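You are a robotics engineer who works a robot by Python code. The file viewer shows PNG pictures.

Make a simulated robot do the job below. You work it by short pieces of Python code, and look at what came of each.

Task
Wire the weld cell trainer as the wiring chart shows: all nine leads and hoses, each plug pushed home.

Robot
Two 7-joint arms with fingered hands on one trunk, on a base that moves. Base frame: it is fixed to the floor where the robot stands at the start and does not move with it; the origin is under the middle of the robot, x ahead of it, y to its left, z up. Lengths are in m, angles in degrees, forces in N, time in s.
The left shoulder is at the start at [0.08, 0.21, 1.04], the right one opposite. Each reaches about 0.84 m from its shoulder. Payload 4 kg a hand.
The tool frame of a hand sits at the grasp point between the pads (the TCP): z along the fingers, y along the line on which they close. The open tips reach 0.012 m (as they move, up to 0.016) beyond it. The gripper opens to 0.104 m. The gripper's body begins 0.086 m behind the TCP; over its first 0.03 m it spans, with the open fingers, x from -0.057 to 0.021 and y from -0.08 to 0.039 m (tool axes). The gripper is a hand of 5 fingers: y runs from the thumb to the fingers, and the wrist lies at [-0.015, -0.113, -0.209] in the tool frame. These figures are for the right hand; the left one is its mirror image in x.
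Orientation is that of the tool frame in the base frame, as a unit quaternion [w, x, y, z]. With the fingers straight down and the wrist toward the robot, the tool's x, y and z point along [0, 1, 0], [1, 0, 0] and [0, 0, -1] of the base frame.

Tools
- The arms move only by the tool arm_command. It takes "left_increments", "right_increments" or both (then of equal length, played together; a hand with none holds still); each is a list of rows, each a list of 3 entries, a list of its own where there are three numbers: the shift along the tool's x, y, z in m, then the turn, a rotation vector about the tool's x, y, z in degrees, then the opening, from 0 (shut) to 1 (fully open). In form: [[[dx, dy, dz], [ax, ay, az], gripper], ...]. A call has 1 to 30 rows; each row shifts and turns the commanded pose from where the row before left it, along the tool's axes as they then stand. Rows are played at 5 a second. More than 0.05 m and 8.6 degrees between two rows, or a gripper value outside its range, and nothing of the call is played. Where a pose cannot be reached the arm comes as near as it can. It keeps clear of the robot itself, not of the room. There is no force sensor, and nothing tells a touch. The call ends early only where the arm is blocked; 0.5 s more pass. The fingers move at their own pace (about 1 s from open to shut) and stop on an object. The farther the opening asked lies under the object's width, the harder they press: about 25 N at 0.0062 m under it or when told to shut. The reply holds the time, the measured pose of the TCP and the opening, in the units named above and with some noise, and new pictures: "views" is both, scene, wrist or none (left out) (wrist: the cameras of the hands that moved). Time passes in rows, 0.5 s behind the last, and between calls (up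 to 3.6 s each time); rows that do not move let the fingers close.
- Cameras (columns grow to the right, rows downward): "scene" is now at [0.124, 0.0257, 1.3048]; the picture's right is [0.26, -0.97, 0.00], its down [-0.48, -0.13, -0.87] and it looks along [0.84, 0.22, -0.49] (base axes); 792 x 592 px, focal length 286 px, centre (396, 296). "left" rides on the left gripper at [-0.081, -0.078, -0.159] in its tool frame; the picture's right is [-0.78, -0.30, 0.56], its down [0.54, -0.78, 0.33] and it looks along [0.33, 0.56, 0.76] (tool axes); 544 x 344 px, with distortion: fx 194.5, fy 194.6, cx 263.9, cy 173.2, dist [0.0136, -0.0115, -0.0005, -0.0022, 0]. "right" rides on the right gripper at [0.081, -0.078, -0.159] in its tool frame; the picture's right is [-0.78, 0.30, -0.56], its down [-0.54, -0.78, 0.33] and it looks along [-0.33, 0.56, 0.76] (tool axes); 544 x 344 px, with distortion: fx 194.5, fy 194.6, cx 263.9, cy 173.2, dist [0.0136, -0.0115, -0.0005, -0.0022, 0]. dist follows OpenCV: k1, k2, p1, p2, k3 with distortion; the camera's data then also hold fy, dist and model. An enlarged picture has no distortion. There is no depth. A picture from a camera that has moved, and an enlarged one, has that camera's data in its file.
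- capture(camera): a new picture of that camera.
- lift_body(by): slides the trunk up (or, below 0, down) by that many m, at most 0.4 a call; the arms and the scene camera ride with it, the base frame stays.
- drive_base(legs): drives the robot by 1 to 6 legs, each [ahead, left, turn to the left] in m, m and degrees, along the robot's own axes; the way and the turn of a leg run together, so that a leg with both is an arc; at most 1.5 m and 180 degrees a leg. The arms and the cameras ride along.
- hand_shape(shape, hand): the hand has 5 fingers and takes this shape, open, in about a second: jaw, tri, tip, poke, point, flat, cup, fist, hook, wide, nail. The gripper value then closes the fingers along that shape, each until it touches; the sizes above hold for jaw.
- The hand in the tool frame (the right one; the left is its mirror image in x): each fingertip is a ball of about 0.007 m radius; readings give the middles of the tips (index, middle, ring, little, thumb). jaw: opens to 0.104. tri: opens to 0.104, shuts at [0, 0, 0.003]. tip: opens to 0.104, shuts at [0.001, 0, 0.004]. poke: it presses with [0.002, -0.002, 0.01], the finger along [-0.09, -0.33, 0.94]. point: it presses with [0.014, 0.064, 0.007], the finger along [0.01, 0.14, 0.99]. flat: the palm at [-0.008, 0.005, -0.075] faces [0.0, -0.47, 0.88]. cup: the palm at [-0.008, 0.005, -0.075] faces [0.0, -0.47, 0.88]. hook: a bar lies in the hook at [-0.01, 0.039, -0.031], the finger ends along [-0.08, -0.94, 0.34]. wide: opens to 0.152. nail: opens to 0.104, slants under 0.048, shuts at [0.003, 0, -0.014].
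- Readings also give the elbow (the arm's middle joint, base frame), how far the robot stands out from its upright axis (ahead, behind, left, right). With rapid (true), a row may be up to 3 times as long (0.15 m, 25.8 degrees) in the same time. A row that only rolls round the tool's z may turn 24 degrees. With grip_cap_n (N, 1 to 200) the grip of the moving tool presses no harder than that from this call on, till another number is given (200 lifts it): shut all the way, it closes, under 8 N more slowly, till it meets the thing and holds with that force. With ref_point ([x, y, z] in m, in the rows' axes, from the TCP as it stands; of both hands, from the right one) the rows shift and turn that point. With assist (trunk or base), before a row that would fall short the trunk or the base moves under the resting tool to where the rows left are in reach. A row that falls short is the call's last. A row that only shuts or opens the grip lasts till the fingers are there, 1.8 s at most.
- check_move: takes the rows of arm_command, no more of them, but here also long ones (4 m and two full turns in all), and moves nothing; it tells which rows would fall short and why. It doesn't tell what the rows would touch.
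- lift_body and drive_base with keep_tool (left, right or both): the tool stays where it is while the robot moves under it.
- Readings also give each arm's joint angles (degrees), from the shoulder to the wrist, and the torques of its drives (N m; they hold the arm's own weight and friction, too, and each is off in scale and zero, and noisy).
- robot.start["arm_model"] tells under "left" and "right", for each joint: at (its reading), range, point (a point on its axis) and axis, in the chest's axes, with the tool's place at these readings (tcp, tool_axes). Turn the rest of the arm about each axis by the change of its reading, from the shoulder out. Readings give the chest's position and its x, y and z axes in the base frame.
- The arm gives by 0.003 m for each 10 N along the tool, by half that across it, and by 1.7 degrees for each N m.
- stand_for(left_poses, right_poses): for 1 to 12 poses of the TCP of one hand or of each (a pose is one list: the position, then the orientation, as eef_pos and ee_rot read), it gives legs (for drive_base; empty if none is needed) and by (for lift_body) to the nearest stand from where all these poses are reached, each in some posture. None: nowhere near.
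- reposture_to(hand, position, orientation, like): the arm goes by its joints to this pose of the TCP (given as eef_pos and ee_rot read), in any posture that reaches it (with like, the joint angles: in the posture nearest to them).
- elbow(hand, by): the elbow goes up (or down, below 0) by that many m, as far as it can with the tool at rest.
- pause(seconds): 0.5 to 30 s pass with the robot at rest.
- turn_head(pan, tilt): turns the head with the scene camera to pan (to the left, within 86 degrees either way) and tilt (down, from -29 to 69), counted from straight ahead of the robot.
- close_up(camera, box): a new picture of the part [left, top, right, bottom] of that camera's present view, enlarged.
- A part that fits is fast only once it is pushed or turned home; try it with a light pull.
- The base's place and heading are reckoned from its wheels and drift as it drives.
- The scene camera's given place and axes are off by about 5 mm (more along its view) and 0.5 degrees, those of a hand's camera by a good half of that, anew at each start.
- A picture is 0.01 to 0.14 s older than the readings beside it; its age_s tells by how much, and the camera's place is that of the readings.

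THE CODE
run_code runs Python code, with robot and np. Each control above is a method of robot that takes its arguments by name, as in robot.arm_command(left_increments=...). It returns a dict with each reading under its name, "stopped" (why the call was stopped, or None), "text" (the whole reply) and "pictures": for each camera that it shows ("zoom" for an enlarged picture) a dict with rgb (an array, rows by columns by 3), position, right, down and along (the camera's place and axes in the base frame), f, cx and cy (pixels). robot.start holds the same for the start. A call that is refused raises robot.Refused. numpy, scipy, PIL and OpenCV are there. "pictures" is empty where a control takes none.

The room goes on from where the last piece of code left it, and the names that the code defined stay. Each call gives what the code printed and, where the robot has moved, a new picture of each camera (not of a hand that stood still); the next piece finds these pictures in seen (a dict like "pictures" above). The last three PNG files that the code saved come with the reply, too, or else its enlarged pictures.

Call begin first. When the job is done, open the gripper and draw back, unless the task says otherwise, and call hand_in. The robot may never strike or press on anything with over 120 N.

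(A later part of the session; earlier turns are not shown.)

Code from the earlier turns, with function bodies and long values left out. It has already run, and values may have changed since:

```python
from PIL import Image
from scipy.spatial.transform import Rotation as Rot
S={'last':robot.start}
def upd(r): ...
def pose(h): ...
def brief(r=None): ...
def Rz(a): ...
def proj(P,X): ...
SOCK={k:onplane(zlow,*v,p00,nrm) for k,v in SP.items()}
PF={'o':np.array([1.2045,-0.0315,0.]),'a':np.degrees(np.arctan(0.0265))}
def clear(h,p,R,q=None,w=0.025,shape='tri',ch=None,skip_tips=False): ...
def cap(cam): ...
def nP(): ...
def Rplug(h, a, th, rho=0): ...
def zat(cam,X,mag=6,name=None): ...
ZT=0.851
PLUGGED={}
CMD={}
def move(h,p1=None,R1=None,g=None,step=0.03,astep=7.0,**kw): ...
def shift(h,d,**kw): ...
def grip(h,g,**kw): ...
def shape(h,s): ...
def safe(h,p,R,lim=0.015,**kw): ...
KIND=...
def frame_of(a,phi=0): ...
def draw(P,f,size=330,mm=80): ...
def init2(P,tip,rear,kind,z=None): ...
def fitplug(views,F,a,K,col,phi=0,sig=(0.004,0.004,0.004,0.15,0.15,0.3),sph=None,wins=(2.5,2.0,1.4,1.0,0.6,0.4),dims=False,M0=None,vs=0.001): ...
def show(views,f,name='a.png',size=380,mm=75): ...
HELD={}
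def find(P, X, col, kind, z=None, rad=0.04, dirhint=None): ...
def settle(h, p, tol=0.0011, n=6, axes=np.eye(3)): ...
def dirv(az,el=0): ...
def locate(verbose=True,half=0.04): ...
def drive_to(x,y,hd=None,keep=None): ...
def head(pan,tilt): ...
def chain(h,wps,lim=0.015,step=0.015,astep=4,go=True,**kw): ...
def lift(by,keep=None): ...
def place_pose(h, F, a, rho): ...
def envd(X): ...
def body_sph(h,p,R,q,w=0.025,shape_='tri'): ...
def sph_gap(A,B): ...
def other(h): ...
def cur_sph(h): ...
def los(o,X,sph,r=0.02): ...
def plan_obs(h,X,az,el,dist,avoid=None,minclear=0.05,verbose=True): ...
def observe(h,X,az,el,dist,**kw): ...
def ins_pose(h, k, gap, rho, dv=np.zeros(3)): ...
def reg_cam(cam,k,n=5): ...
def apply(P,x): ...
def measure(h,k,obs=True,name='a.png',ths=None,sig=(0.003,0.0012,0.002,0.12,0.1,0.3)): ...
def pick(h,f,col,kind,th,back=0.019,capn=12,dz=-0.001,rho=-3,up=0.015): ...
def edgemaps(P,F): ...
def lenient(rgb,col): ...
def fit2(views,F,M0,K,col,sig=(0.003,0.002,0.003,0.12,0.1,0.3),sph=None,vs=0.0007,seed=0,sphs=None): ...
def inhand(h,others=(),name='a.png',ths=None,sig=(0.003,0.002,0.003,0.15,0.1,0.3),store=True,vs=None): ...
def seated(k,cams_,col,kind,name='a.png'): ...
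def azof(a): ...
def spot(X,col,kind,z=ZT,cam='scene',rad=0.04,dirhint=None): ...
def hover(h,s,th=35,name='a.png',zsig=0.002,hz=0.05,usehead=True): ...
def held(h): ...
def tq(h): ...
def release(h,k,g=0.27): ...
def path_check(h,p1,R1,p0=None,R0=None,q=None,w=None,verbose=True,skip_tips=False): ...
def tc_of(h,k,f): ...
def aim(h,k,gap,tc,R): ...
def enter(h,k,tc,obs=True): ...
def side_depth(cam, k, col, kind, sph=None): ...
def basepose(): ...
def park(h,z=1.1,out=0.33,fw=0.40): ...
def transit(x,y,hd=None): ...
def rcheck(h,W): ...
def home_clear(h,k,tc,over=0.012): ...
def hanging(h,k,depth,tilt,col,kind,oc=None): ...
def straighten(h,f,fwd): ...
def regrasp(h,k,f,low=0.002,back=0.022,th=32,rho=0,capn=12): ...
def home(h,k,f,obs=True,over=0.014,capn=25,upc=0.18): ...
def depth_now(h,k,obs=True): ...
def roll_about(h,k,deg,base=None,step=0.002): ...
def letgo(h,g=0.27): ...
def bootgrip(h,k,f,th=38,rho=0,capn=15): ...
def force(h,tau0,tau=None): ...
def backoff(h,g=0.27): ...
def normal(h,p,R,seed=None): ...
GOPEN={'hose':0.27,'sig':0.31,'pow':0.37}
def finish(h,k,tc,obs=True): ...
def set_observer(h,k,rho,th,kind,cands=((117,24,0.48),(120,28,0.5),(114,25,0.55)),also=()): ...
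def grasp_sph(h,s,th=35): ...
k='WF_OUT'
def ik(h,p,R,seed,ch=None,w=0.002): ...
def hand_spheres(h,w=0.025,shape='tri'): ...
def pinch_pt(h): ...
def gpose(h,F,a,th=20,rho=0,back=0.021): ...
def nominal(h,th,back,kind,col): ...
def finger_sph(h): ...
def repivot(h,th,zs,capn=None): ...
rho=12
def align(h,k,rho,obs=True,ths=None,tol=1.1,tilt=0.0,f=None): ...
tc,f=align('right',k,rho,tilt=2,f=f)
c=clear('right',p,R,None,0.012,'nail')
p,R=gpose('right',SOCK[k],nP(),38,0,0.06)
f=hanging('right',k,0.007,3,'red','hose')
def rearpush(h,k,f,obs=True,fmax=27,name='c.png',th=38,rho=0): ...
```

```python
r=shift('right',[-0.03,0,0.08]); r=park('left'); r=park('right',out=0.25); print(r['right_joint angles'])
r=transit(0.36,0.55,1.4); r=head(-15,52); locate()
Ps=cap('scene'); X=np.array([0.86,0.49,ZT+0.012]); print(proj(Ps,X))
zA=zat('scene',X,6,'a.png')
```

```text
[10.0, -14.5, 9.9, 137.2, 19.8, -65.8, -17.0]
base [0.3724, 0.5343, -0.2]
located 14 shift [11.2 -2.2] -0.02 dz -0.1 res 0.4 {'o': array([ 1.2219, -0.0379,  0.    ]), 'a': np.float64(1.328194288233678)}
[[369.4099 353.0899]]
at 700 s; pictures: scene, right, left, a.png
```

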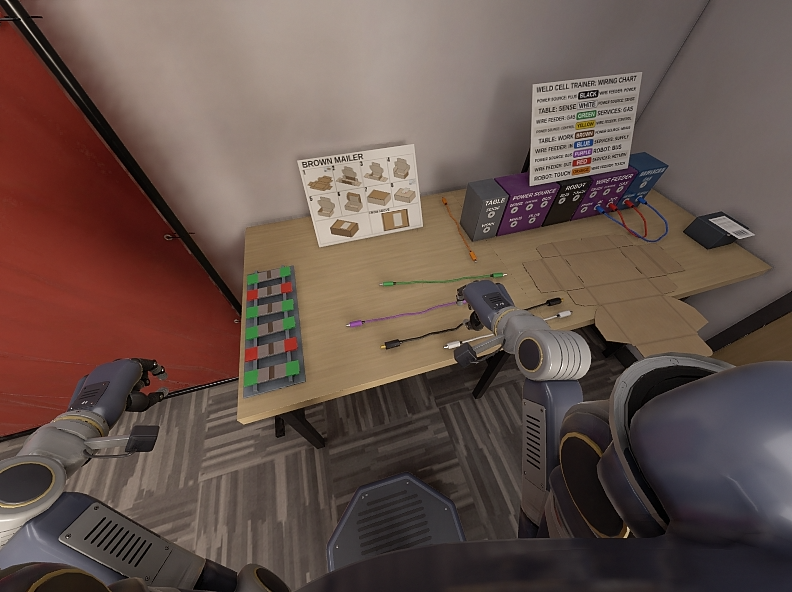

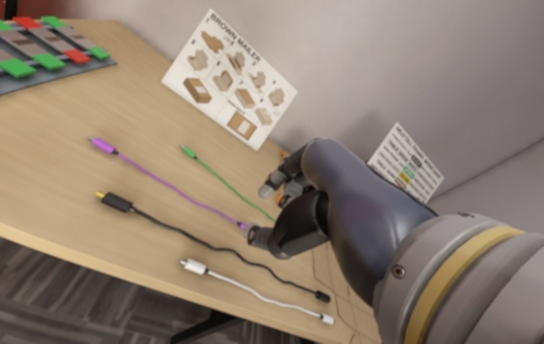

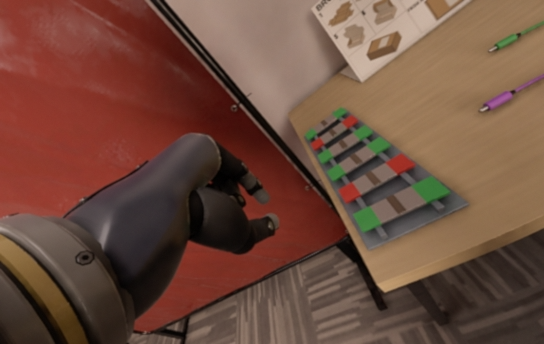

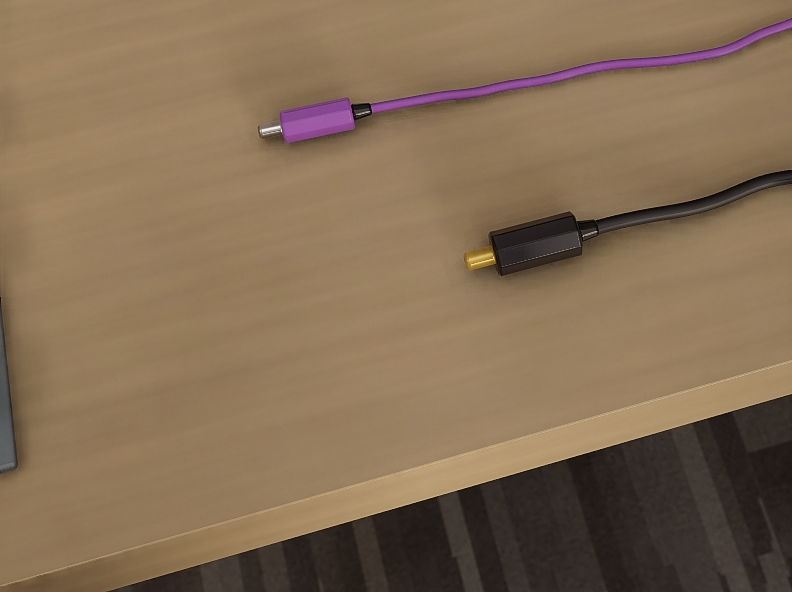

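```python
r=shape('right','tri'); r=grip('right',0.37)
KIND['pow']=dict(L=0.040,D=0.0225,l=0.014,r=0.005,e=0.4); KIND['sig']=dict(L=0.036,D=0.0178,l=0.012,r=0.004,e=0.45)
F,a=init2(zA,(464,262),(580,232),'pow'); s=dict(F=F,a=a,view=zA,col='black',kind='pow',z=ZT)
Fp,ap=init2(zA,(258,132),(353,114),'sig')
f=hover('right',s,th=22,zsig=0.0006,hz=0.06)
zB=zat('right',f['F']-f['a']*0.012,6); zP=zat('right',Fp-ap*0.012,6)
for Kn,col,v,F0,a0 in (('pow','black',zB,f['F'],f['a']),('sig','purple',zP,Fp,ap)):
    K=dict(KIND[Kn])
    for it in range(2):
        g=fitplug([v,zA],[F0[0],F0[1],ZT+K['D']/2],a0,K,col,sig=(0.003,0.003,0.0003,0.01,0.1,0.05),dims=True); K=g['K']; F0,a0=g['F'],g['a']
    print(Kn,g['K'],g['q']); show([v,zA],g,'b.png' if Kn=='pow' else 'c.png')
```

```text
lying [0.8684 0.4418 0.8621] az 90 under 0.8508 [0.42, 0.45] [(75.6, 0.0), (75.5, 0.2), (75.4, 0.4)] [ 0.4 -0.9  0.5]
pow {'L': 0.04182, 'D': 0.01815, 'l': 0.01417, 'r': 0.00568, 'e': 0.4} [(163, 205), (84, 88)]
sig {'L': 0.03556, 'D': 0.0157, 'l': 0.01173, 'r': 0.00388, 'e': 0.45} [(134, 137), (69, 70)]
at 705 s; pictures: scene, right, a.png, b.png, c.png
```

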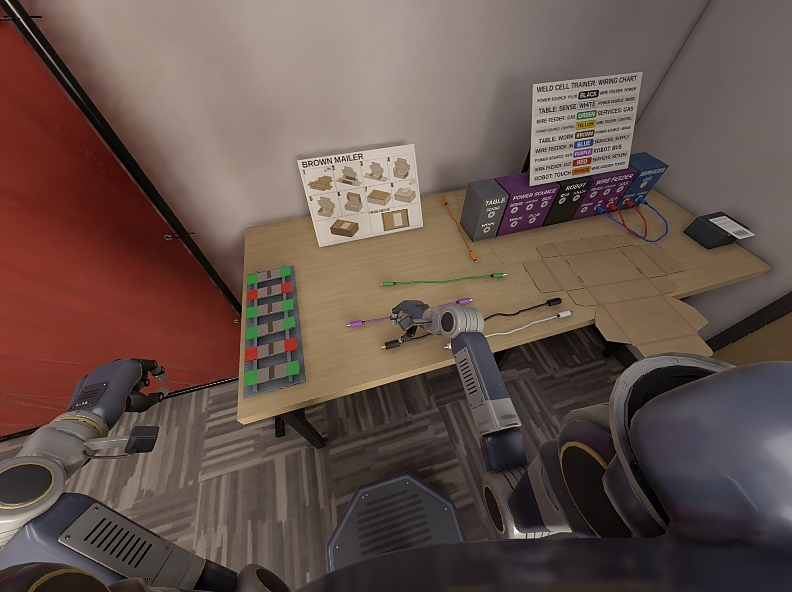

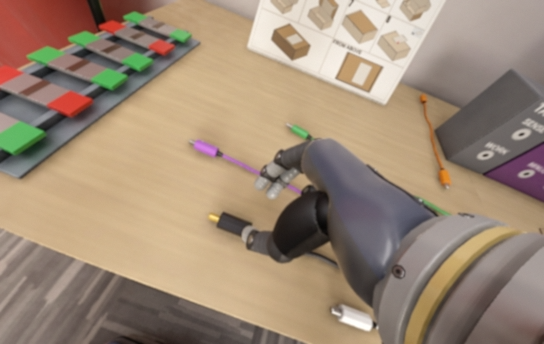

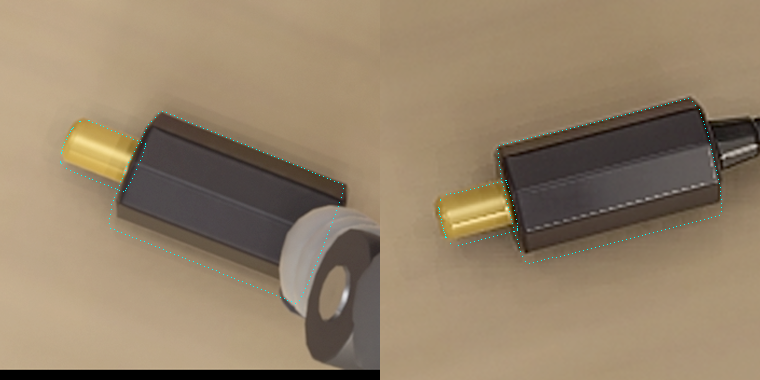

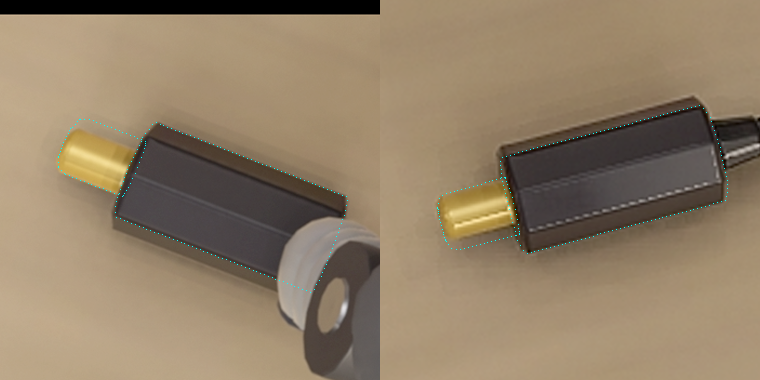

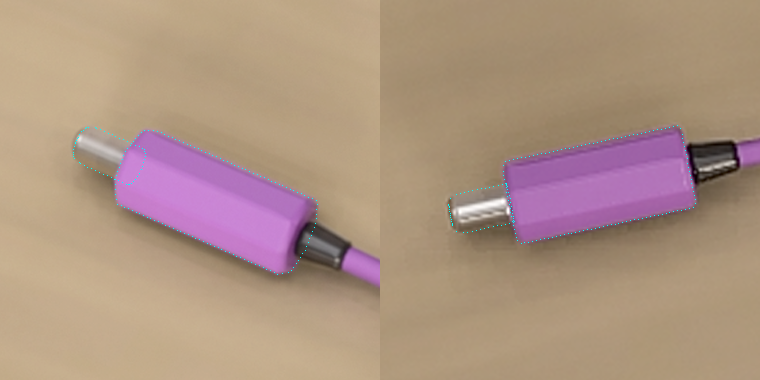

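```python
def scan(views,F0,a0,K,col,key,vals,sph=None):
    out=[]
    for v in vals:
        K2=dict(K,**{key:v}); g=fit2(views,[F0[0],F0[1],ZT+K2['D']/2],frame_of(a0),K2,col,sig=(0.002,0.002,0.0004,0.02,0.05,0.1),sphs=[sph,None],vs=0.001); out.append((g['alt'][0][0],v,g))
    print(key,[(o[1],o[0]) for o in out]); b=max(out,key=lambda o:o[0]); K[key]=b[1]; return b[2]
K=KIND['pow']; sp=finger_sph('right')
g=scan([zB,zA],f['F'],f['a'],K,'black','D',[0.019,0.0196,0.0202,0.0208],sp); g=scan([zB,zA],g['F'],g['a'],K,'black','L',[0.039,0.0397,0.0404,0.0411],sp); g=scan([zB,zA],g['F'],g['a'],K,'black','l',[0.0132,0.0139,0.0146],sp); fK=g; show([zB,zA],g,'a.png')
K=KIND['sig']; K['L']=0.0355
g=scan([zP,zA],Fp,ap,K,'purple','D',[0.0152,0.0158,0.0164,0.017]); g=scan([zP,zA],g['F'],g['a'],K,'purple','l',[0.011,0.0117,0.0124]); show([zP,zA],g,'b.png'); print(KIND)
```

```text
D [(0.019, 86.0), (0.0196, 98.2), (0.0202, 105.8), (0.0208, 91.1)]
L [(0.039, 101.8), (0.0397, 105.4), (0.0404, 107.7), (0.0411, 108.4)]
l [(0.0132, 104.5), (0.0139, 108.4), (0.0146, 111.7)]
D [(0.0152, 102.1), (0.0158, 112.8), (0.0164, 110.0), (0.017, 93.9)]
l [(0.011, 109.0), (0.0117, 112.8), (0.0124, 115.5)]
{'hose': {'L': 0.0335, 'D': 0.0147, 'l': 0.0147, 'r': 0.003, 'e': 0.5}, 'sig': {'L': 0.0355, 'D': 0.0158, 'l': 0.0124, 'r': 0.004, 'e': 0.45}, 'pow': {'L': 0.0411, 'D': 0.0202, 'l': 0.0146, 'r': 0.005, 'e': 0.4}}
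at 705 s; pictures: a.png, b.png
```

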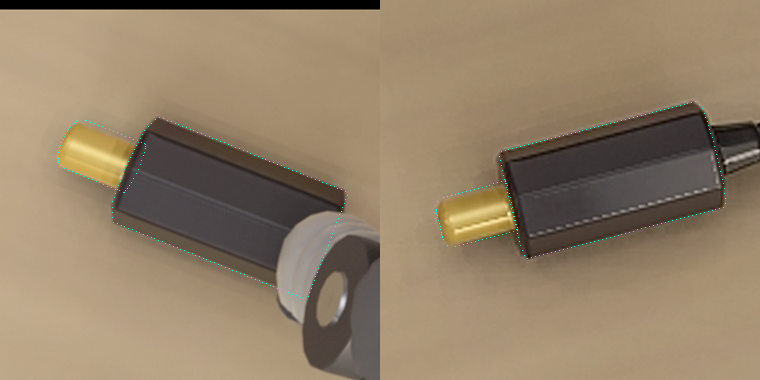

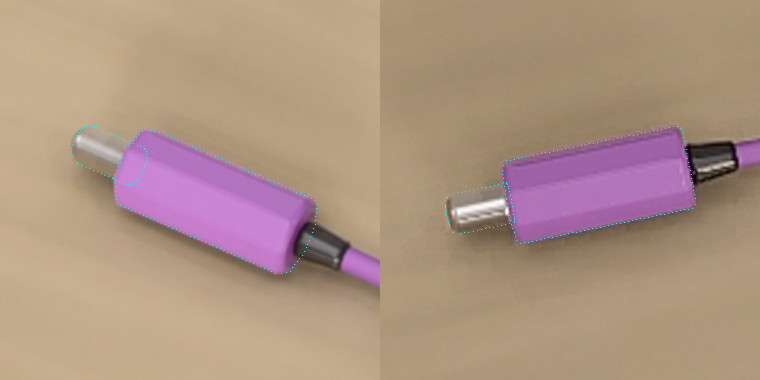

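```python
KIND['sig']['D']=0.016; KIND['sig']['l']=0.0122; GOPEN={'hose':0.27,'sig':0.28,'pow':0.33}
r=grip('right',0.33)
r=pick('right',fK,'black','pow',20,back=0.024,dz=-0.0012,up=0.02); held('right'); print(r['right_fingertips'])
g=inhand('right',name='b.png')
r=lift(0.09,'right')
W=[([0.88,0.36,0.96],Rplug('right',dirv(88,35),20,0)),([0.92,0.28,1.15],Rplug('right',dirv(75,65),20,0)),([0.92,0.22,1.36],Rplug('right',dirv(60,76),20,0)),([0.90,0.22,1.54],Rplug('right',dirv(50,78),20,0))]
chain('right',W,go=False); rcheck('right',W)
```

```text
at grasp [-0.4 -2.6 -0.8]
width 0.0134
[[0.0085, 0.0134, 0.0047], [-0.009, 0.0161, 0.0039], [-0.0248, -0.0052, -0.0649], [-0.0369, -0.0052, -0.0711], [-0.0003, -0.0156, 0.0033]]
in hand theta 20.0 yaw -4.3 vs pinch (fwd,side,up) [24.2  1.8  0.4] tip moved [ 0.1 -1.4 -0.1] [0.62] [(54.0, 0.0), (54.0, 0.2), (54.0, 0.3)]
q [ 16.  13.  11.  58.  66. -65. -33.] err 0.0000 {'table': 0.042}
q [ 23.  18.  18.  69.  81. -77.  -6.] err 0.0000 {}
q [ 25.  23.  20.  97.  76. -70.  32.] err 0.0000 {}
q [ 25.  44.  17. 113.  52. -78.  69.] err 0.0000 {}
every row is in reach
at 713 s; pictures: scene, right, left, b.png
```

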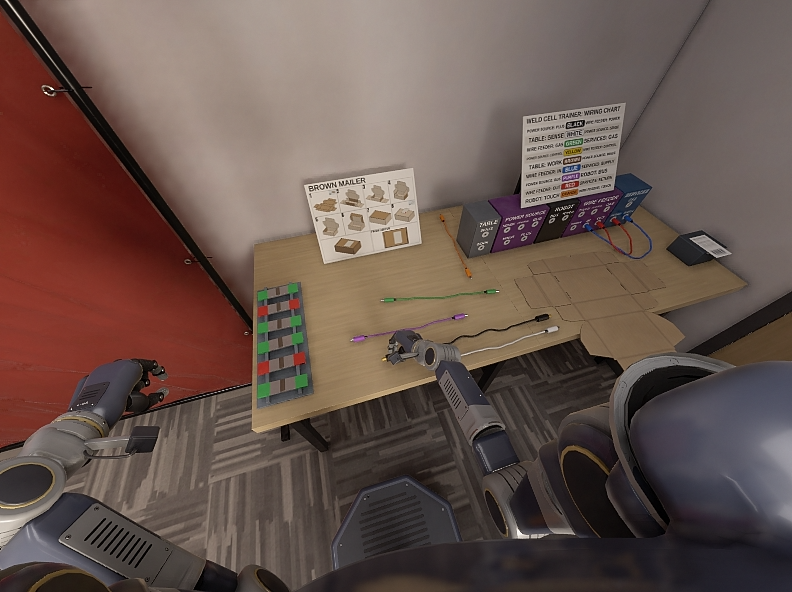

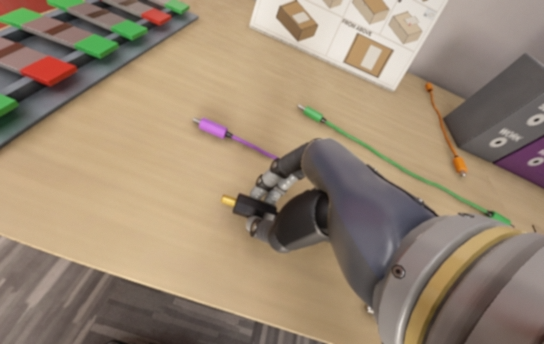

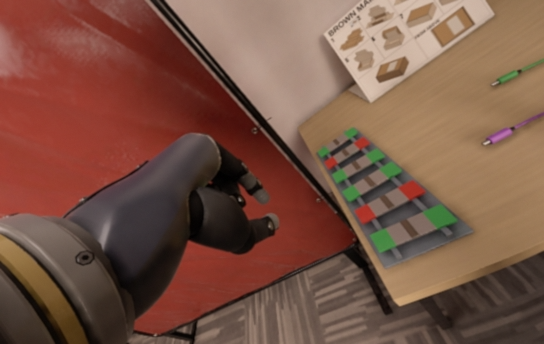

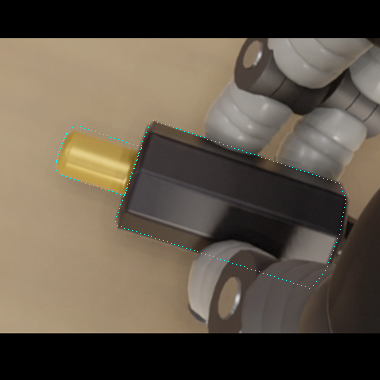

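```python
W=[([0.89,0.36,0.96],Rplug('right',dirv(88,35),20,0)),([0.93,0.28,1.15],Rplug('right',dirv(75,65),20,0)),([0.95,0.20,1.36],Rplug('right',dirv(60,76),20,0)),([0.97,0.16,1.50],Rplug('right',dirv(50,78),20,0))]
r=chain('right',W,step=0.02,astep=5); held('right')
g=inhand('right',name=None)
r=drive_to(0.52,0.2,keep='right'); held('right')
r=safe('right',[0.98,0.08,1.50],Rplug('right',dirv(50,78),20,0))
r=drive_to(0.53,-0.05,keep='right'); held('right'); r=head(-10,48); locate()
g=inhand('right',name='a.png'); brief()
```

```text
in hand theta 18.6 yaw -3.6 vs pinch (fwd,side,up) [24.3  0.6 -2.8] tip moved [-0.5 -1.   2.1] [0.67] [(55.2, 0.0), (55.1, 0.0), (55.0, 0.1)]
base [0.5219, 0.2081, 0.3]
base [0.5268, -0.0494, 0.4]
located 14 shift [-1.2  2.8] 0.08 dz 0.0 res 0.5 {'o': array([ 1.2206, -0.035 ,  0.    ]), 'a': np.float64(1.411928702855768)}
in hand theta 19.3 yaw -3.1 vs pinch (fwd,side,up) [26.  -0.8 -1.6] tip moved [ 0.9 -1.4 -0.2] [0.63] [(51.2, 0.0), (51.0, 0.2), (50.8, 0.1)]
stopped None; time_s 740.0; robot x, y, heading [0.5268, -0.0493, 0.4]; chest position [0.5322, -0.0461, 1.4449]; head pan, tilt [-10.1, 48.1]; 
left [0.9297, 0.2918, 1.1886] [0.136, 0.691, 0.697, 0.135] w 0.0143 tip q [31.8, -2.9, 13.4, 129.0, 38.8, -79.2, -35.3] elb [0.5825, 0.1395, 1.1479]
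right [0.9804, 0.0854, 1.4989] [-0.317, 0.595, 0.279, 0.684] w 0.0124 tri q [-46.0, 36.2, -16.2, 113.5, -51.6, -69.7, 125.3] elb [0.7264, -0.1441, 1.1916]
at 741 s; pictures: scene, right, left, a.png
```

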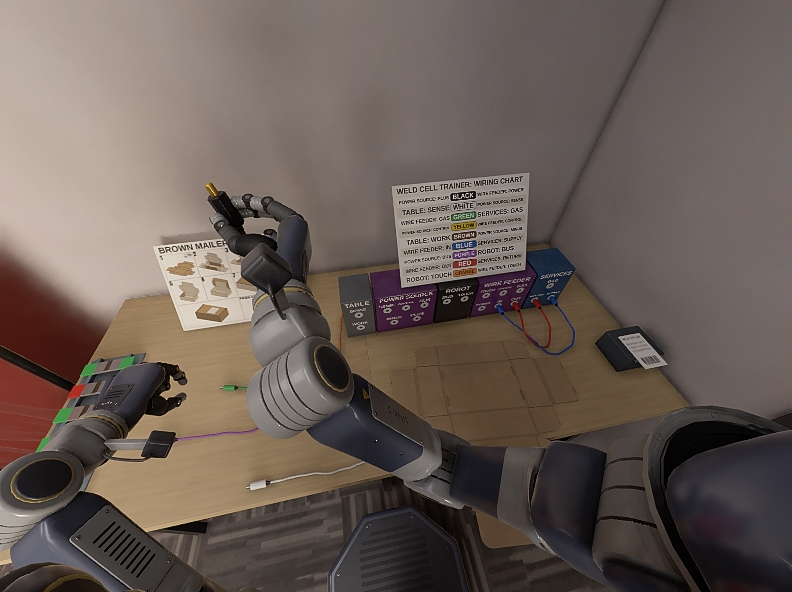

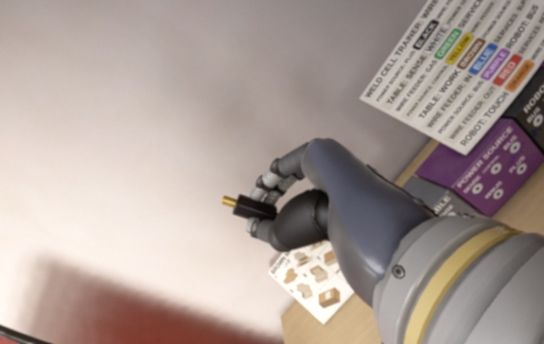

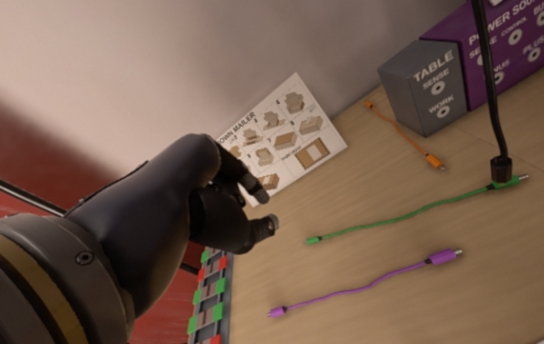

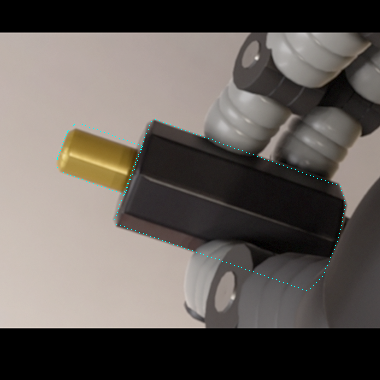

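```python
k='WF_POWER'; rho=10
r=chain('right',[([0.96,-0.04,1.48],Rplug('right',dirv(45,78),20,0))],step=0.015); r=upd(robot.pause(seconds=1.5))
W=[([0.96,-0.06,1.425],Rplug('right',dirv(40,78),20,0)),([0.98,-0.14,1.37],Rplug('right',dirv(30,72),20,0)),([1.02,-0.26,1.25],Rplug('right',dirv(10,58),20,5))]
r=chain('right',W); held('right')
r=lift(-0.13,'right'); r=drive_to(0.56,-0.16,keep='right'); held('right'); locate()
W=[([1.07,-0.37,1.1],Rplug('right',dirv(-10,38),20,10)),([1.11,-0.45,0.97],Rplug('right',dirv(-8,15),20,10)),ins_pose('right',k,0.03,rho)]
chain('right',W+[ins_pose('right',k,-0.009,rho)],go=False)
r=chain('right',W,lim=0.008); held('right')
r=set_observer('right',k,rho,20,'pow')
f=measure('right',k)
```

```text
base [0.5605, -0.1537, 1.0]
located 10 shift [-0.3  1.8] 0.04 dz 0.3 res 0.5 {'o': array([ 1.2203, -0.0333,  0.    ]), 'a': np.float64(1.4557425181153438)}
q [-17.  11.  -6. 115. -52. -91. 124.] err 0.0000 {}
q [ -2.  17.   1.  94. -33. -84. 107.] err 0.0000 {}
q [  3.  32.   2.  66. -28. -82.  96.] err 0.0000 {'table': 0.039, 'card': 0.036, 'panel': 0.053, 'plugs': 0.02}
q [  3.  40.   2.  54. -29. -78.  98.] err 0.0000 {'table': 0.039, 'card': 0.055, 'panel': 0.016, 'chart': 0.034, 'plugs': 0.004}
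home pose q [ -0.  41.   7.  53. -31. -74.  94.] err 0.0000 {'panel': 0.011, 'chart': 0.028, 'plugs': 0.011}
obs [ 1.1231 -0.1374  0.9488] [ -2.  23.  -2.  74.  51. -61. -31.] clear 0.040 gap 0.218 (0, 0.45) los 0.004
in hand theta 17.5 yaw -5.0 vs pinch (fwd,side,up) [24.3 -1.6 -2.3] tip moved [-1.2 -1.7 -0.9] [0.54, 0.52] [(84.1, 0.0), (84.0, 0.3), (84.0, 0.2)]
WF_POWER tip (in,left,up) mm [-31.   -0.8   0.6] axis left 1.4 up 2.0 deg | rings 5 0.4 5 0.4 bias [0.3 0.3 0.3] landing [-0.1 -1.   0.5] w 0.0123
at 770 s; pictures: scene, right, left, a.png
```

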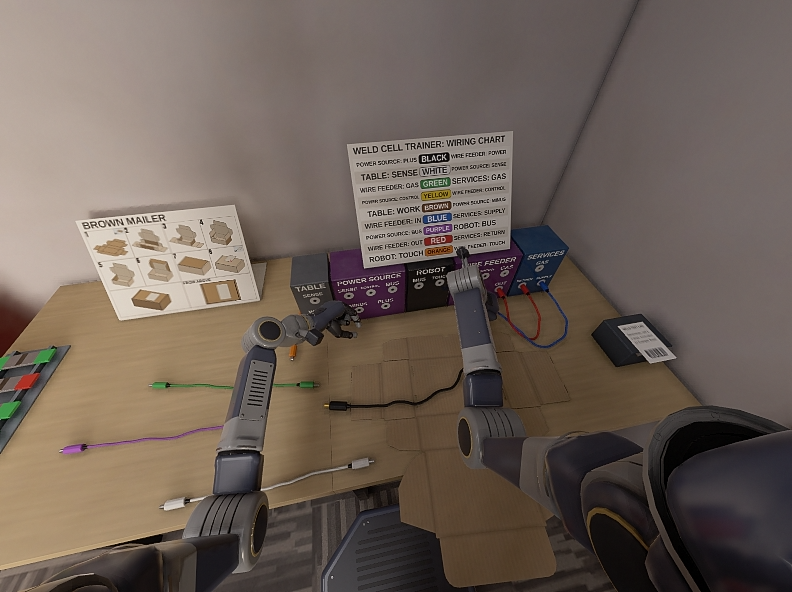

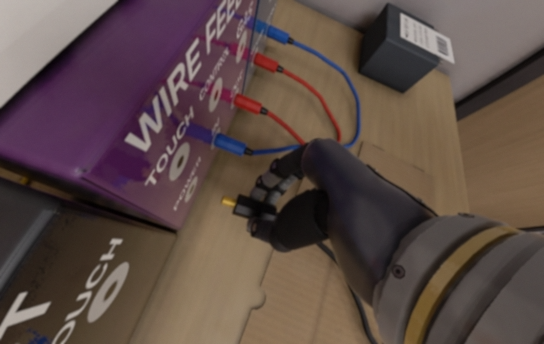

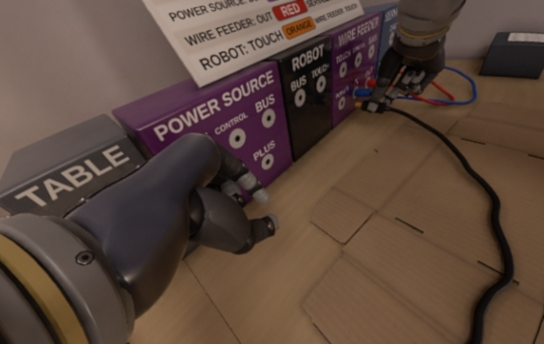

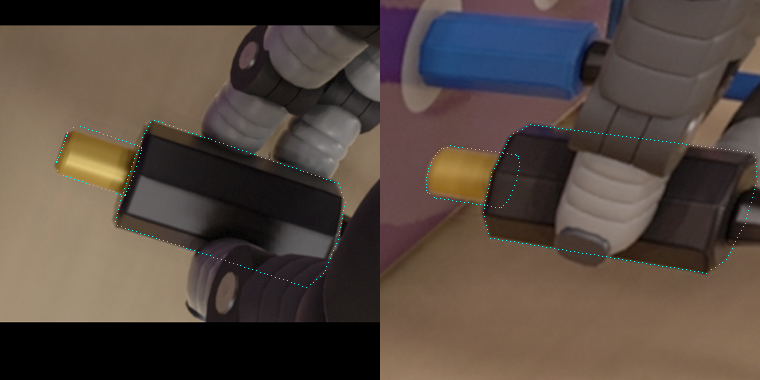

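```python
r=move('right',*ins_pose('right',k,0.02,2),step=0.008,astep=3)
tc,f=align('right',k,2,tilt=0.5); home_clear('right',k,tc,-0.005)
f=enter('right',k,tc); print(tq('right'))
```

```text
in hand theta 17.7 yaw -3.0 vs pinch (fwd,side,up) [23.2 -1.2 -0.7] tip moved [ 0.1  0.8 -1.1] [0.55, 0.51] [(78.9, 0.0), (78.8, 0.1), (78.1, 0.1)]
WF_POWER tip (in,left,up) mm [-20.9   0.3   0.3] axis left -1.8 up -0.5 deg | rings 0 0 4 0.5 bias [0. 0. 0.] landing [-0.4  0.7 -0.4] w 0.0114
in hand theta 17.9 yaw -3.2 vs pinch (fwd,side,up) [25.1 -0.8 -1.1] tip moved [1.6 0.2 1.1] [0.56, 0.51] [(83.3, 0.0), (83.3, 0.1), (83.2, 0.0)]
WF_POWER tip (in,left,up) mm [-9.4  0.4  0.2] axis left -0.3 up 0.6 deg | rings 1 0.0 4 0.3 bias [0.1 0.8 0. ] landing [-0.4  0.2  0.2] w 0.0113
in hand theta 17.7 yaw -3.3 vs pinch (fwd,side,up) [27.1 -1.4 -0.6] tip moved [ 2.1 -0.8  0. ] [0.56, 0.49] [(81.9, 0.0), (81.8, 0.1), (81.8, 0.0)]
WF_POWER tip (in,left,up) mm [-3.7 -0.9 -0.7] axis left -0.1 up 0.6 deg | rings 0 0 3 0.3 bias [0. 0. 0.] landing [-0.9 -0.6 -0.8] w 0.0113
at home: q [ -4.  40.   9.  52. -42. -77. 100.] err 0.0000 {'chart': 0.027, 'plugs': 0.012, 'panel(body)': 0.031}
in hand theta 20.3 yaw -2.6 vs pinch (fwd,side,up) [25.2 -0.2 -0.1] tip moved [-3.2  2.3  0.1] [0.55, 0.43] [(75.2, 0.0), (75.2, 0.1), (75.0, 0.0)]
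WF_POWER tip (in,left,up) mm [ 3.5 -2.  -0.5] axis left -0.9 up -2.1 deg | rings 0 0 2 0.1 bias [0. 0. 0.] landing [-0.8  0.1  0.4] w 0.0123
0.96
at 774 s; pictures: scene, right, a.png, b.png
```

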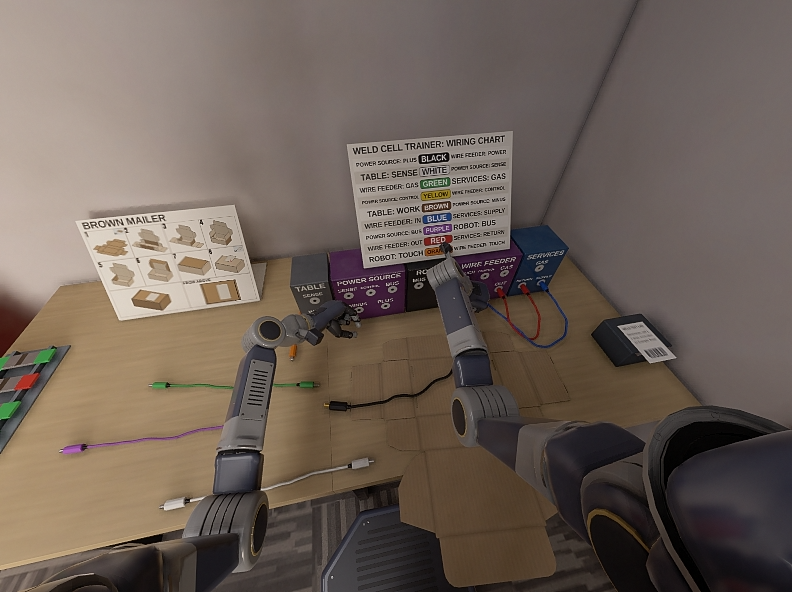

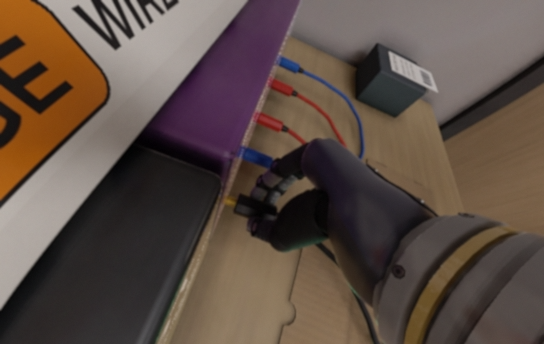

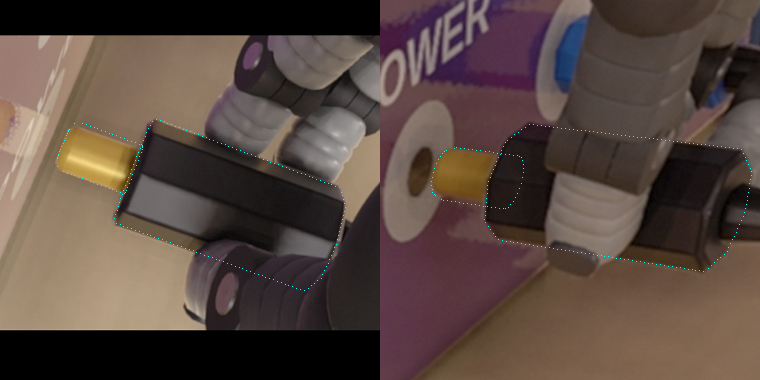

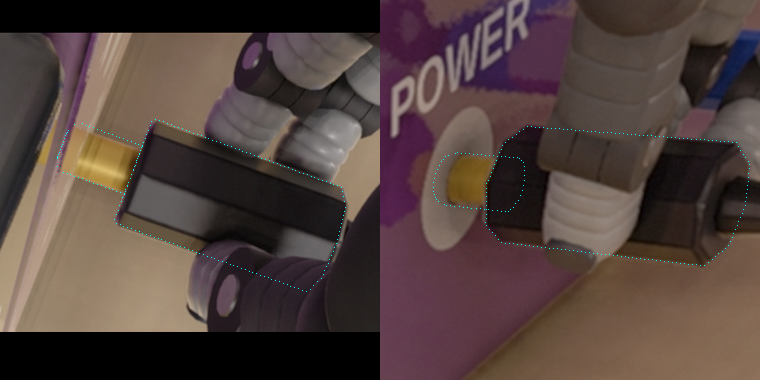

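```python
tau0=np.array(S['last']['right_joint torques']); ims=[]
for i,dd in enumerate((0.006,0.006,0.006,0.006)):
    if i==1: r=grip('right',0,grip_cap_n=25)
    r=shift('right',(nP()+(np.array([0,0.2,0.3]) if i else 0))*dd,step=0.002,learn=False)
    d,v,g=depth_now('right',k); print('shoulder %.1f'%d,g['q'],'F',force('right',tau0),((pose('right')[0]-CMD['right'][0])*1000).round(1),r['right_grip_width']); ims.append(draw(v,g,240,80))
    if d>-1.2 or r['right_grip_width']<0.006: break
Image.fromarray(np.hstack(ims)).save('a.png')
```

```text
shoulder -7.2 [0.42] F [ 2.1 -0.2 -2. ] [-2.4 -0.3 -2.1] 0.0123
shoulder -5.4 [0.39] F [ 7.4  1.4 -1.7] [-5.7 -1.8  0.8] 0.0098
shoulder -4.4 [0.34] F [13.9  1.4 -2.5] [-7.5 -0.7  0.2] 0.0109
shoulder -0.7 [0.38] F [12.9  2.6 -3.1] [-7.9 -3.4 -2.2] 0.0094
at 779 s; pictures: scene, right, a.png
```

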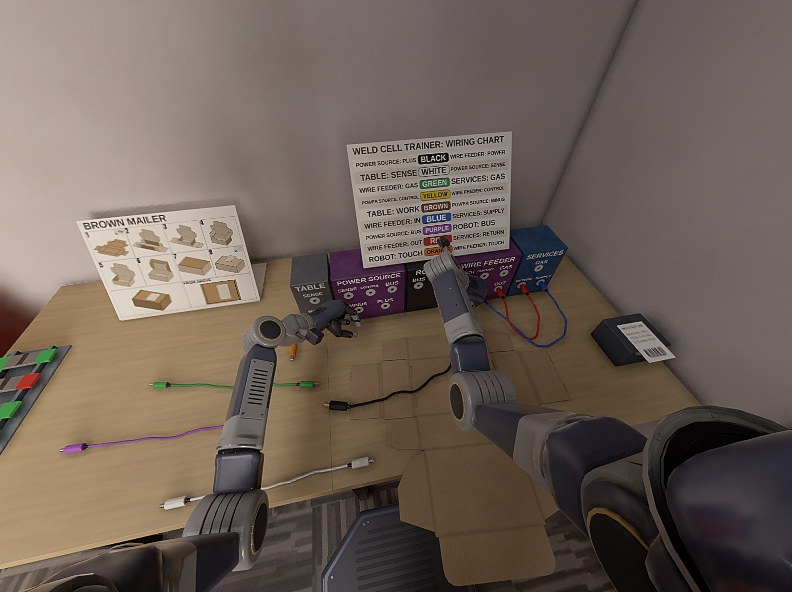

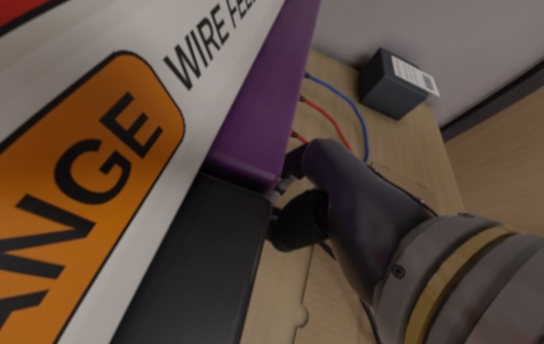

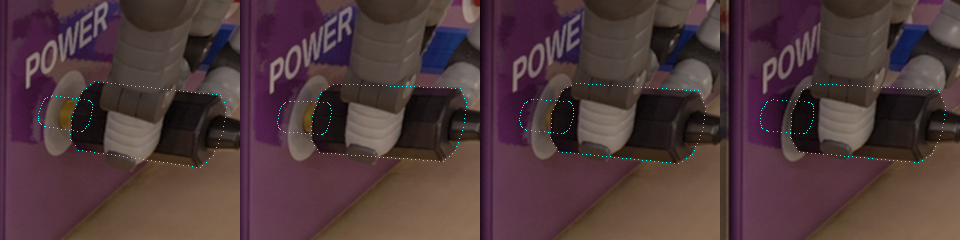

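```python
print(clear('right',*pose('right'),None,0.015,'tri'))
e=pose('right')[0]-CMD['right'][0]; r=shift('right',e-nP()*0.002,step=0.004,learn=False); r=grip('right',0.3); r=shift('right',[-0.025,0,0.03],step=0.008); r=shift('right',[-0.05,0,0.04],step=0.02)
def totip(h,k,kind,th=38):
    r=move(h,None,Rplug(h,nP(),th,0))
    if S['last'][h+'_shape']!='tip': r=shape(h,'tip')
    r=grip(h,GOPEN[kind]); p,R=gpose(h,SOCK[k],nP(),th,0,0.065); return safe(h,p+[0,0,0.04],R,lim=0.008)
r=totip('right',k,'pow')
f=hanging('right',k,0.014,0,'black','pow')
d=rearpush('right',k,f); PLUGGED[k]='black'
e=seated(k,['right','left'],'black','pow')
```

```text
{'table': 0.044, 'card': 0.067, 'panel': 0.004, 'chart': 0.014, 'post': 0.124, 'wall': 0.301, 'sign': 0.516, 'printer': 0.319, 'plugs': 0.01}
tip [14.  -0.6 -0.9] axis [-1.8 -0.5] [0.5, 0.43] [(87.6, 0.0), (87.5, 0.1), (87.0, 0.0)] bias [ 0.8  0.3 -0.6]
landed [ 0.  -1.3 -1.1]
landed [-0.8  1.6  0.2]
landed [-0.7  0.5  1.9]
landed [-0.8  0.7 -0.8]
w 0.0006
  shoulder -1.0 [0.45] F [17.   0.2  0.4] [-8.7 -4.3 -0.6] 0.0006
  shoulder -0.9 [0.48] F [26.8 -0.1  0.1] [-13.8  -4.4  -1.3] 0.0006
WF_POWER shoulder (in,left,up) mm [-0.2 -0.1 -0.3] [0.49, 0.43] [(85.7, 0.0), (85.6, 0.1), (84.7, 0.2)]
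at 805 s; pictures: scene, right, c.png, a.png
```

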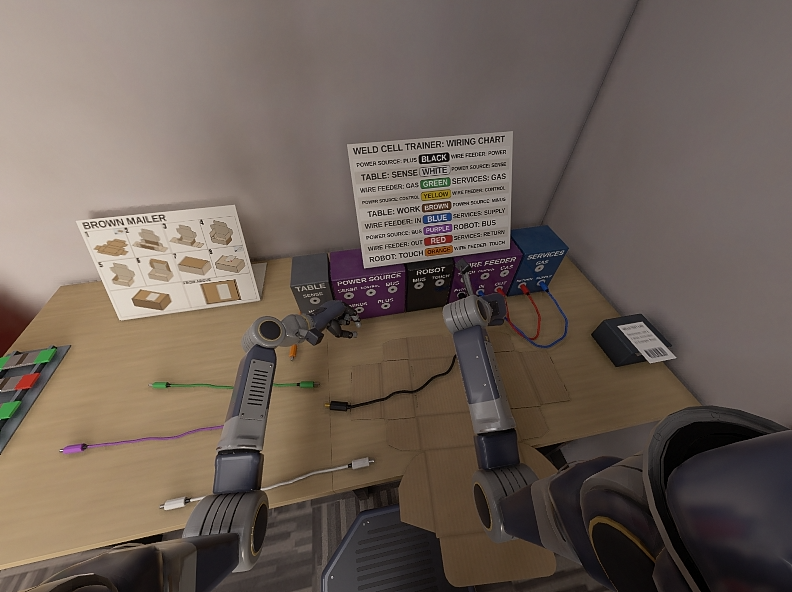

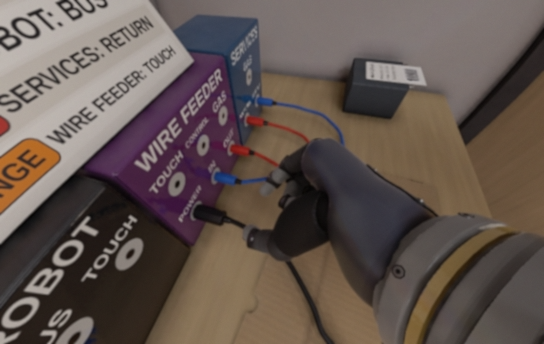

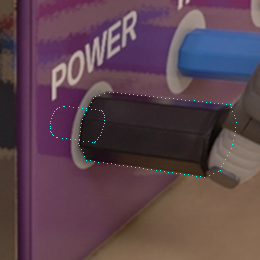

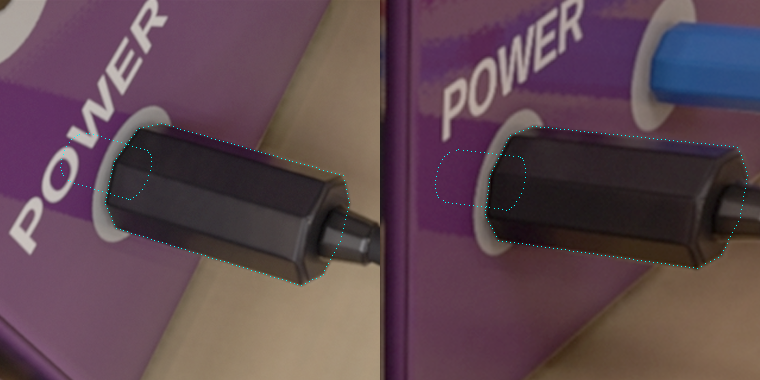

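```python
k='PS_PLUS'; rho=5
r=shift('left',[-0.06,0.1,0.08]); r=safe('right',[1.03,-0.38,1.05],Rplug('right',dirv(50),25,0))
r=drive_to(0.55,-0.02); locate(); r=shape('right','tri'); r=grip('right',0.33)
s=spot(np.array([0.96,-0.06,0.86]),'black','pow',dirhint=[0,1,0],rad=0.05)
r=set_observer('right',k,rho,20,'pow',also=[grasp_sph('right',s,20)])
f=hover('right',s,th=20,zsig=0.001)
```

```text
base [0.5552, -0.0211, 0.6]
located 12 shift [ 0.3 -0.3] -0.01 dz 0.3 res 0.6 {'o': array([ 1.2206, -0.0335,  0.    ]), 'a': np.float64(1.4445342106451775)}
spot [ 0.9688 -0.0537  0.8611] az 75 score 0.76
home pose q [-12.  43.   3.  47. -38. -79. 110.] err 0.0000 {'panel': 0.011, 'chart': 0.027}
obs [1.1174 0.0997 0.9488] [ 13.  25.  -2.  70.  57. -72. -41.] clear 0.083 gap 0.181 (0, 0.45) los 0.002
lying [ 0.9685 -0.053   0.8593] az 74 under 0.8492 [0.62, 0.65] [(114.5, 0.0), (114.4, 0.0), (114.4, 0.0)] [ 0.1 -1.2  0.2]
at 817 s; pictures: scene, right, left, a.png
```

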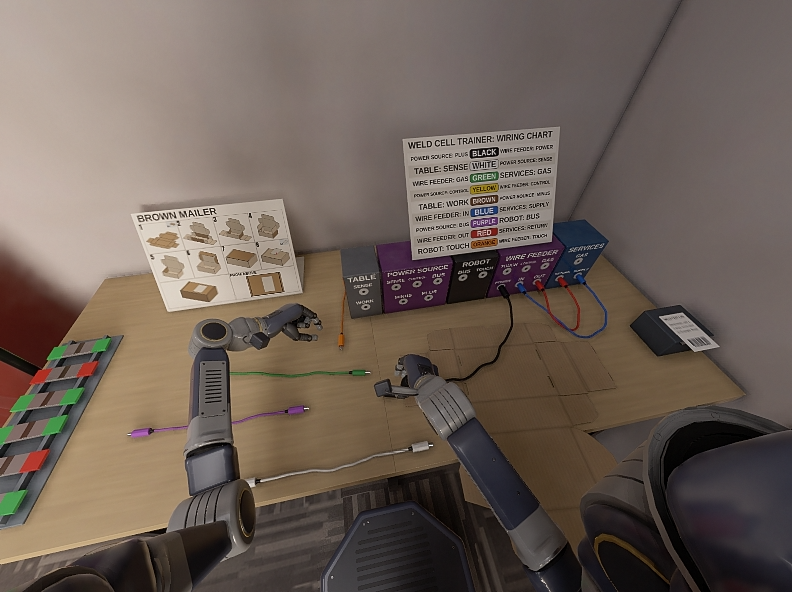

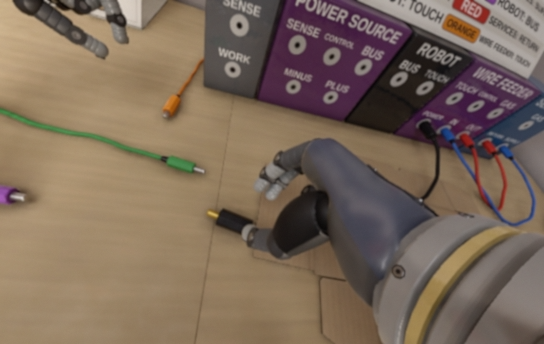

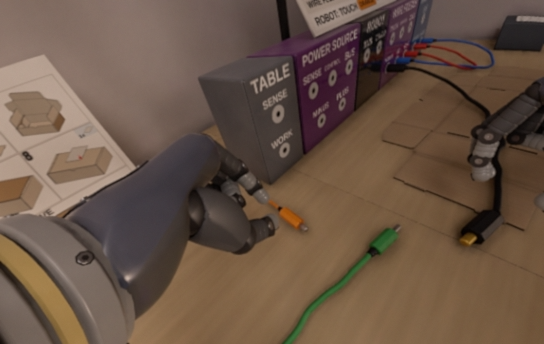

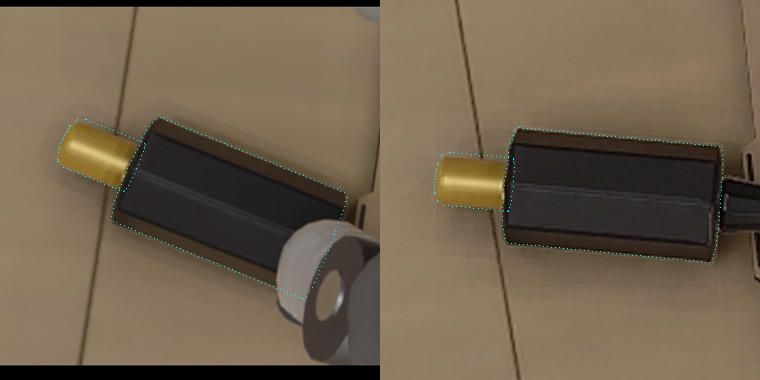

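```python
f['F'][2]=0.8607
r=pick('right',f,'black','pow',21,back=0.022,dz=-0.0012,up=0.03); held('right'); g=inhand('right',name=None)
W=[([1.04,-0.13,0.92],Rplug('right',dirv(50,4),21,0)),([1.11,-0.2,0.92],Rplug('right',dirv(15,3),21,3)),ins_pose('right',k,0.022,rho)]
r=chain('right',W,lim=0.008,step=0.02,astep=6); held('right')
tc,f=align('right',k,rho,tilt=0.5); home_clear('right',k,tc,-0.005)
f=enter('right',k,tc); print(tq('right'))
```

```text
at grasp [ 1.2 -0.1  0. ]
width 0.0139
in hand theta 20.7 yaw -1.1 vs pinch (fwd,side,up) [22.   2.7 -4.8] tip moved [-2.1  2.3  4.2] [0.53] [(43.9, 0.0), (43.7, 2.7), (42.9, 2.3)]
in hand theta 21.8 yaw 0.9 vs pinch (fwd,side,up) [20.8 -0.9 -2.7] tip moved [-0.7 -2.3 -1.8] [0.47, 0.53] [(70.9, 0.0), (70.9, 0.7), (70.7, 0.2)]
PS_PLUS tip (in,left,up) mm [-22.   -0.2   2. ] axis left -2.1 up -1.4 deg | rings 5 0.3 5 0.3 bias [-0.5  0.6  0.2] landing [ 1.5 -2.4  0.3] w 0.0138
in hand theta 21.6 yaw 0.9 vs pinch (fwd,side,up) [21.  -0.1 -1.2] tip moved [ 0.8  0.8 -1.5] [0.5, 0.49] [(73.5, 0.0), (73.5, 0.6), (73.4, 0.1)]
PS_PLUS tip (in,left,up) mm [-10.5  -1.1   1.5] axis left -0.2 up 0.6 deg | rings 5 0.5 5 0.4 bias [-1.1  1.  -0.4] landing [ 1.2 -1.   0.5] w 0.0138
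in hand theta 23.3 yaw 3.0 vs pinch (fwd,side,up) [19.7 -0.8 -0.8] tip moved [-0.9 -0.8  0.9] [0.49, 0.51] [(73.9, 0.0), (73.8, 0.3), (73.8, 0.1)]
PS_PLUS tip (in,left,up) mm [-3.7 -0.4 -1.7] axis left -2.0 up -1.3 deg | rings 2 0.1 3 0.4 bias [ 0.1  1.3 -0.3] landing [ 0.5 -1.5 -0.4] w 0.0127
in hand theta 24.0 yaw 2.4 vs pinch (fwd,side,up) [20.3 -1.  -1.6] tip moved [ 0.  -0.1  1. ] [0.51, 0.52] [(77.8, 0.0), (77.5, 0.1), (77.5, 0.2)]
PS_PLUS tip (in,left,up) mm [-3.2  0.5 -0.4] axis left 0.1 up -0.6 deg | rings 4 0.3 4 0.4 bias [-0.1  1.4  0.6] landing [ 0.1 -0.5  0. ] w 0.0132
at home: q [-10.  38.  -1.  55. -36. -78. 109.] err 0.0000 {'panel(body)': 0.037}
in hand theta 24.9 yaw 1.8 vs pinch (fwd,side,up) [17.2  0.2  0.2] tip moved [-2.3  1.  -3.1] [0.43, 0.43] [(61.3, 0.0), (61.3, 0.2), (61.3, 0.2)]
PS_PLUS tip (in,left,up) mm [ 3.8 -1.3 -1.4] axis left 0.6 up -1.6 deg | rings 1 0.0 3 0.4 bias [-0.   1.1 -0.7] landing [ 0.3 -0.2 -1.6] w 0.0134
0.85
at 830 s; pictures: scene, right, a.png, b.png
```

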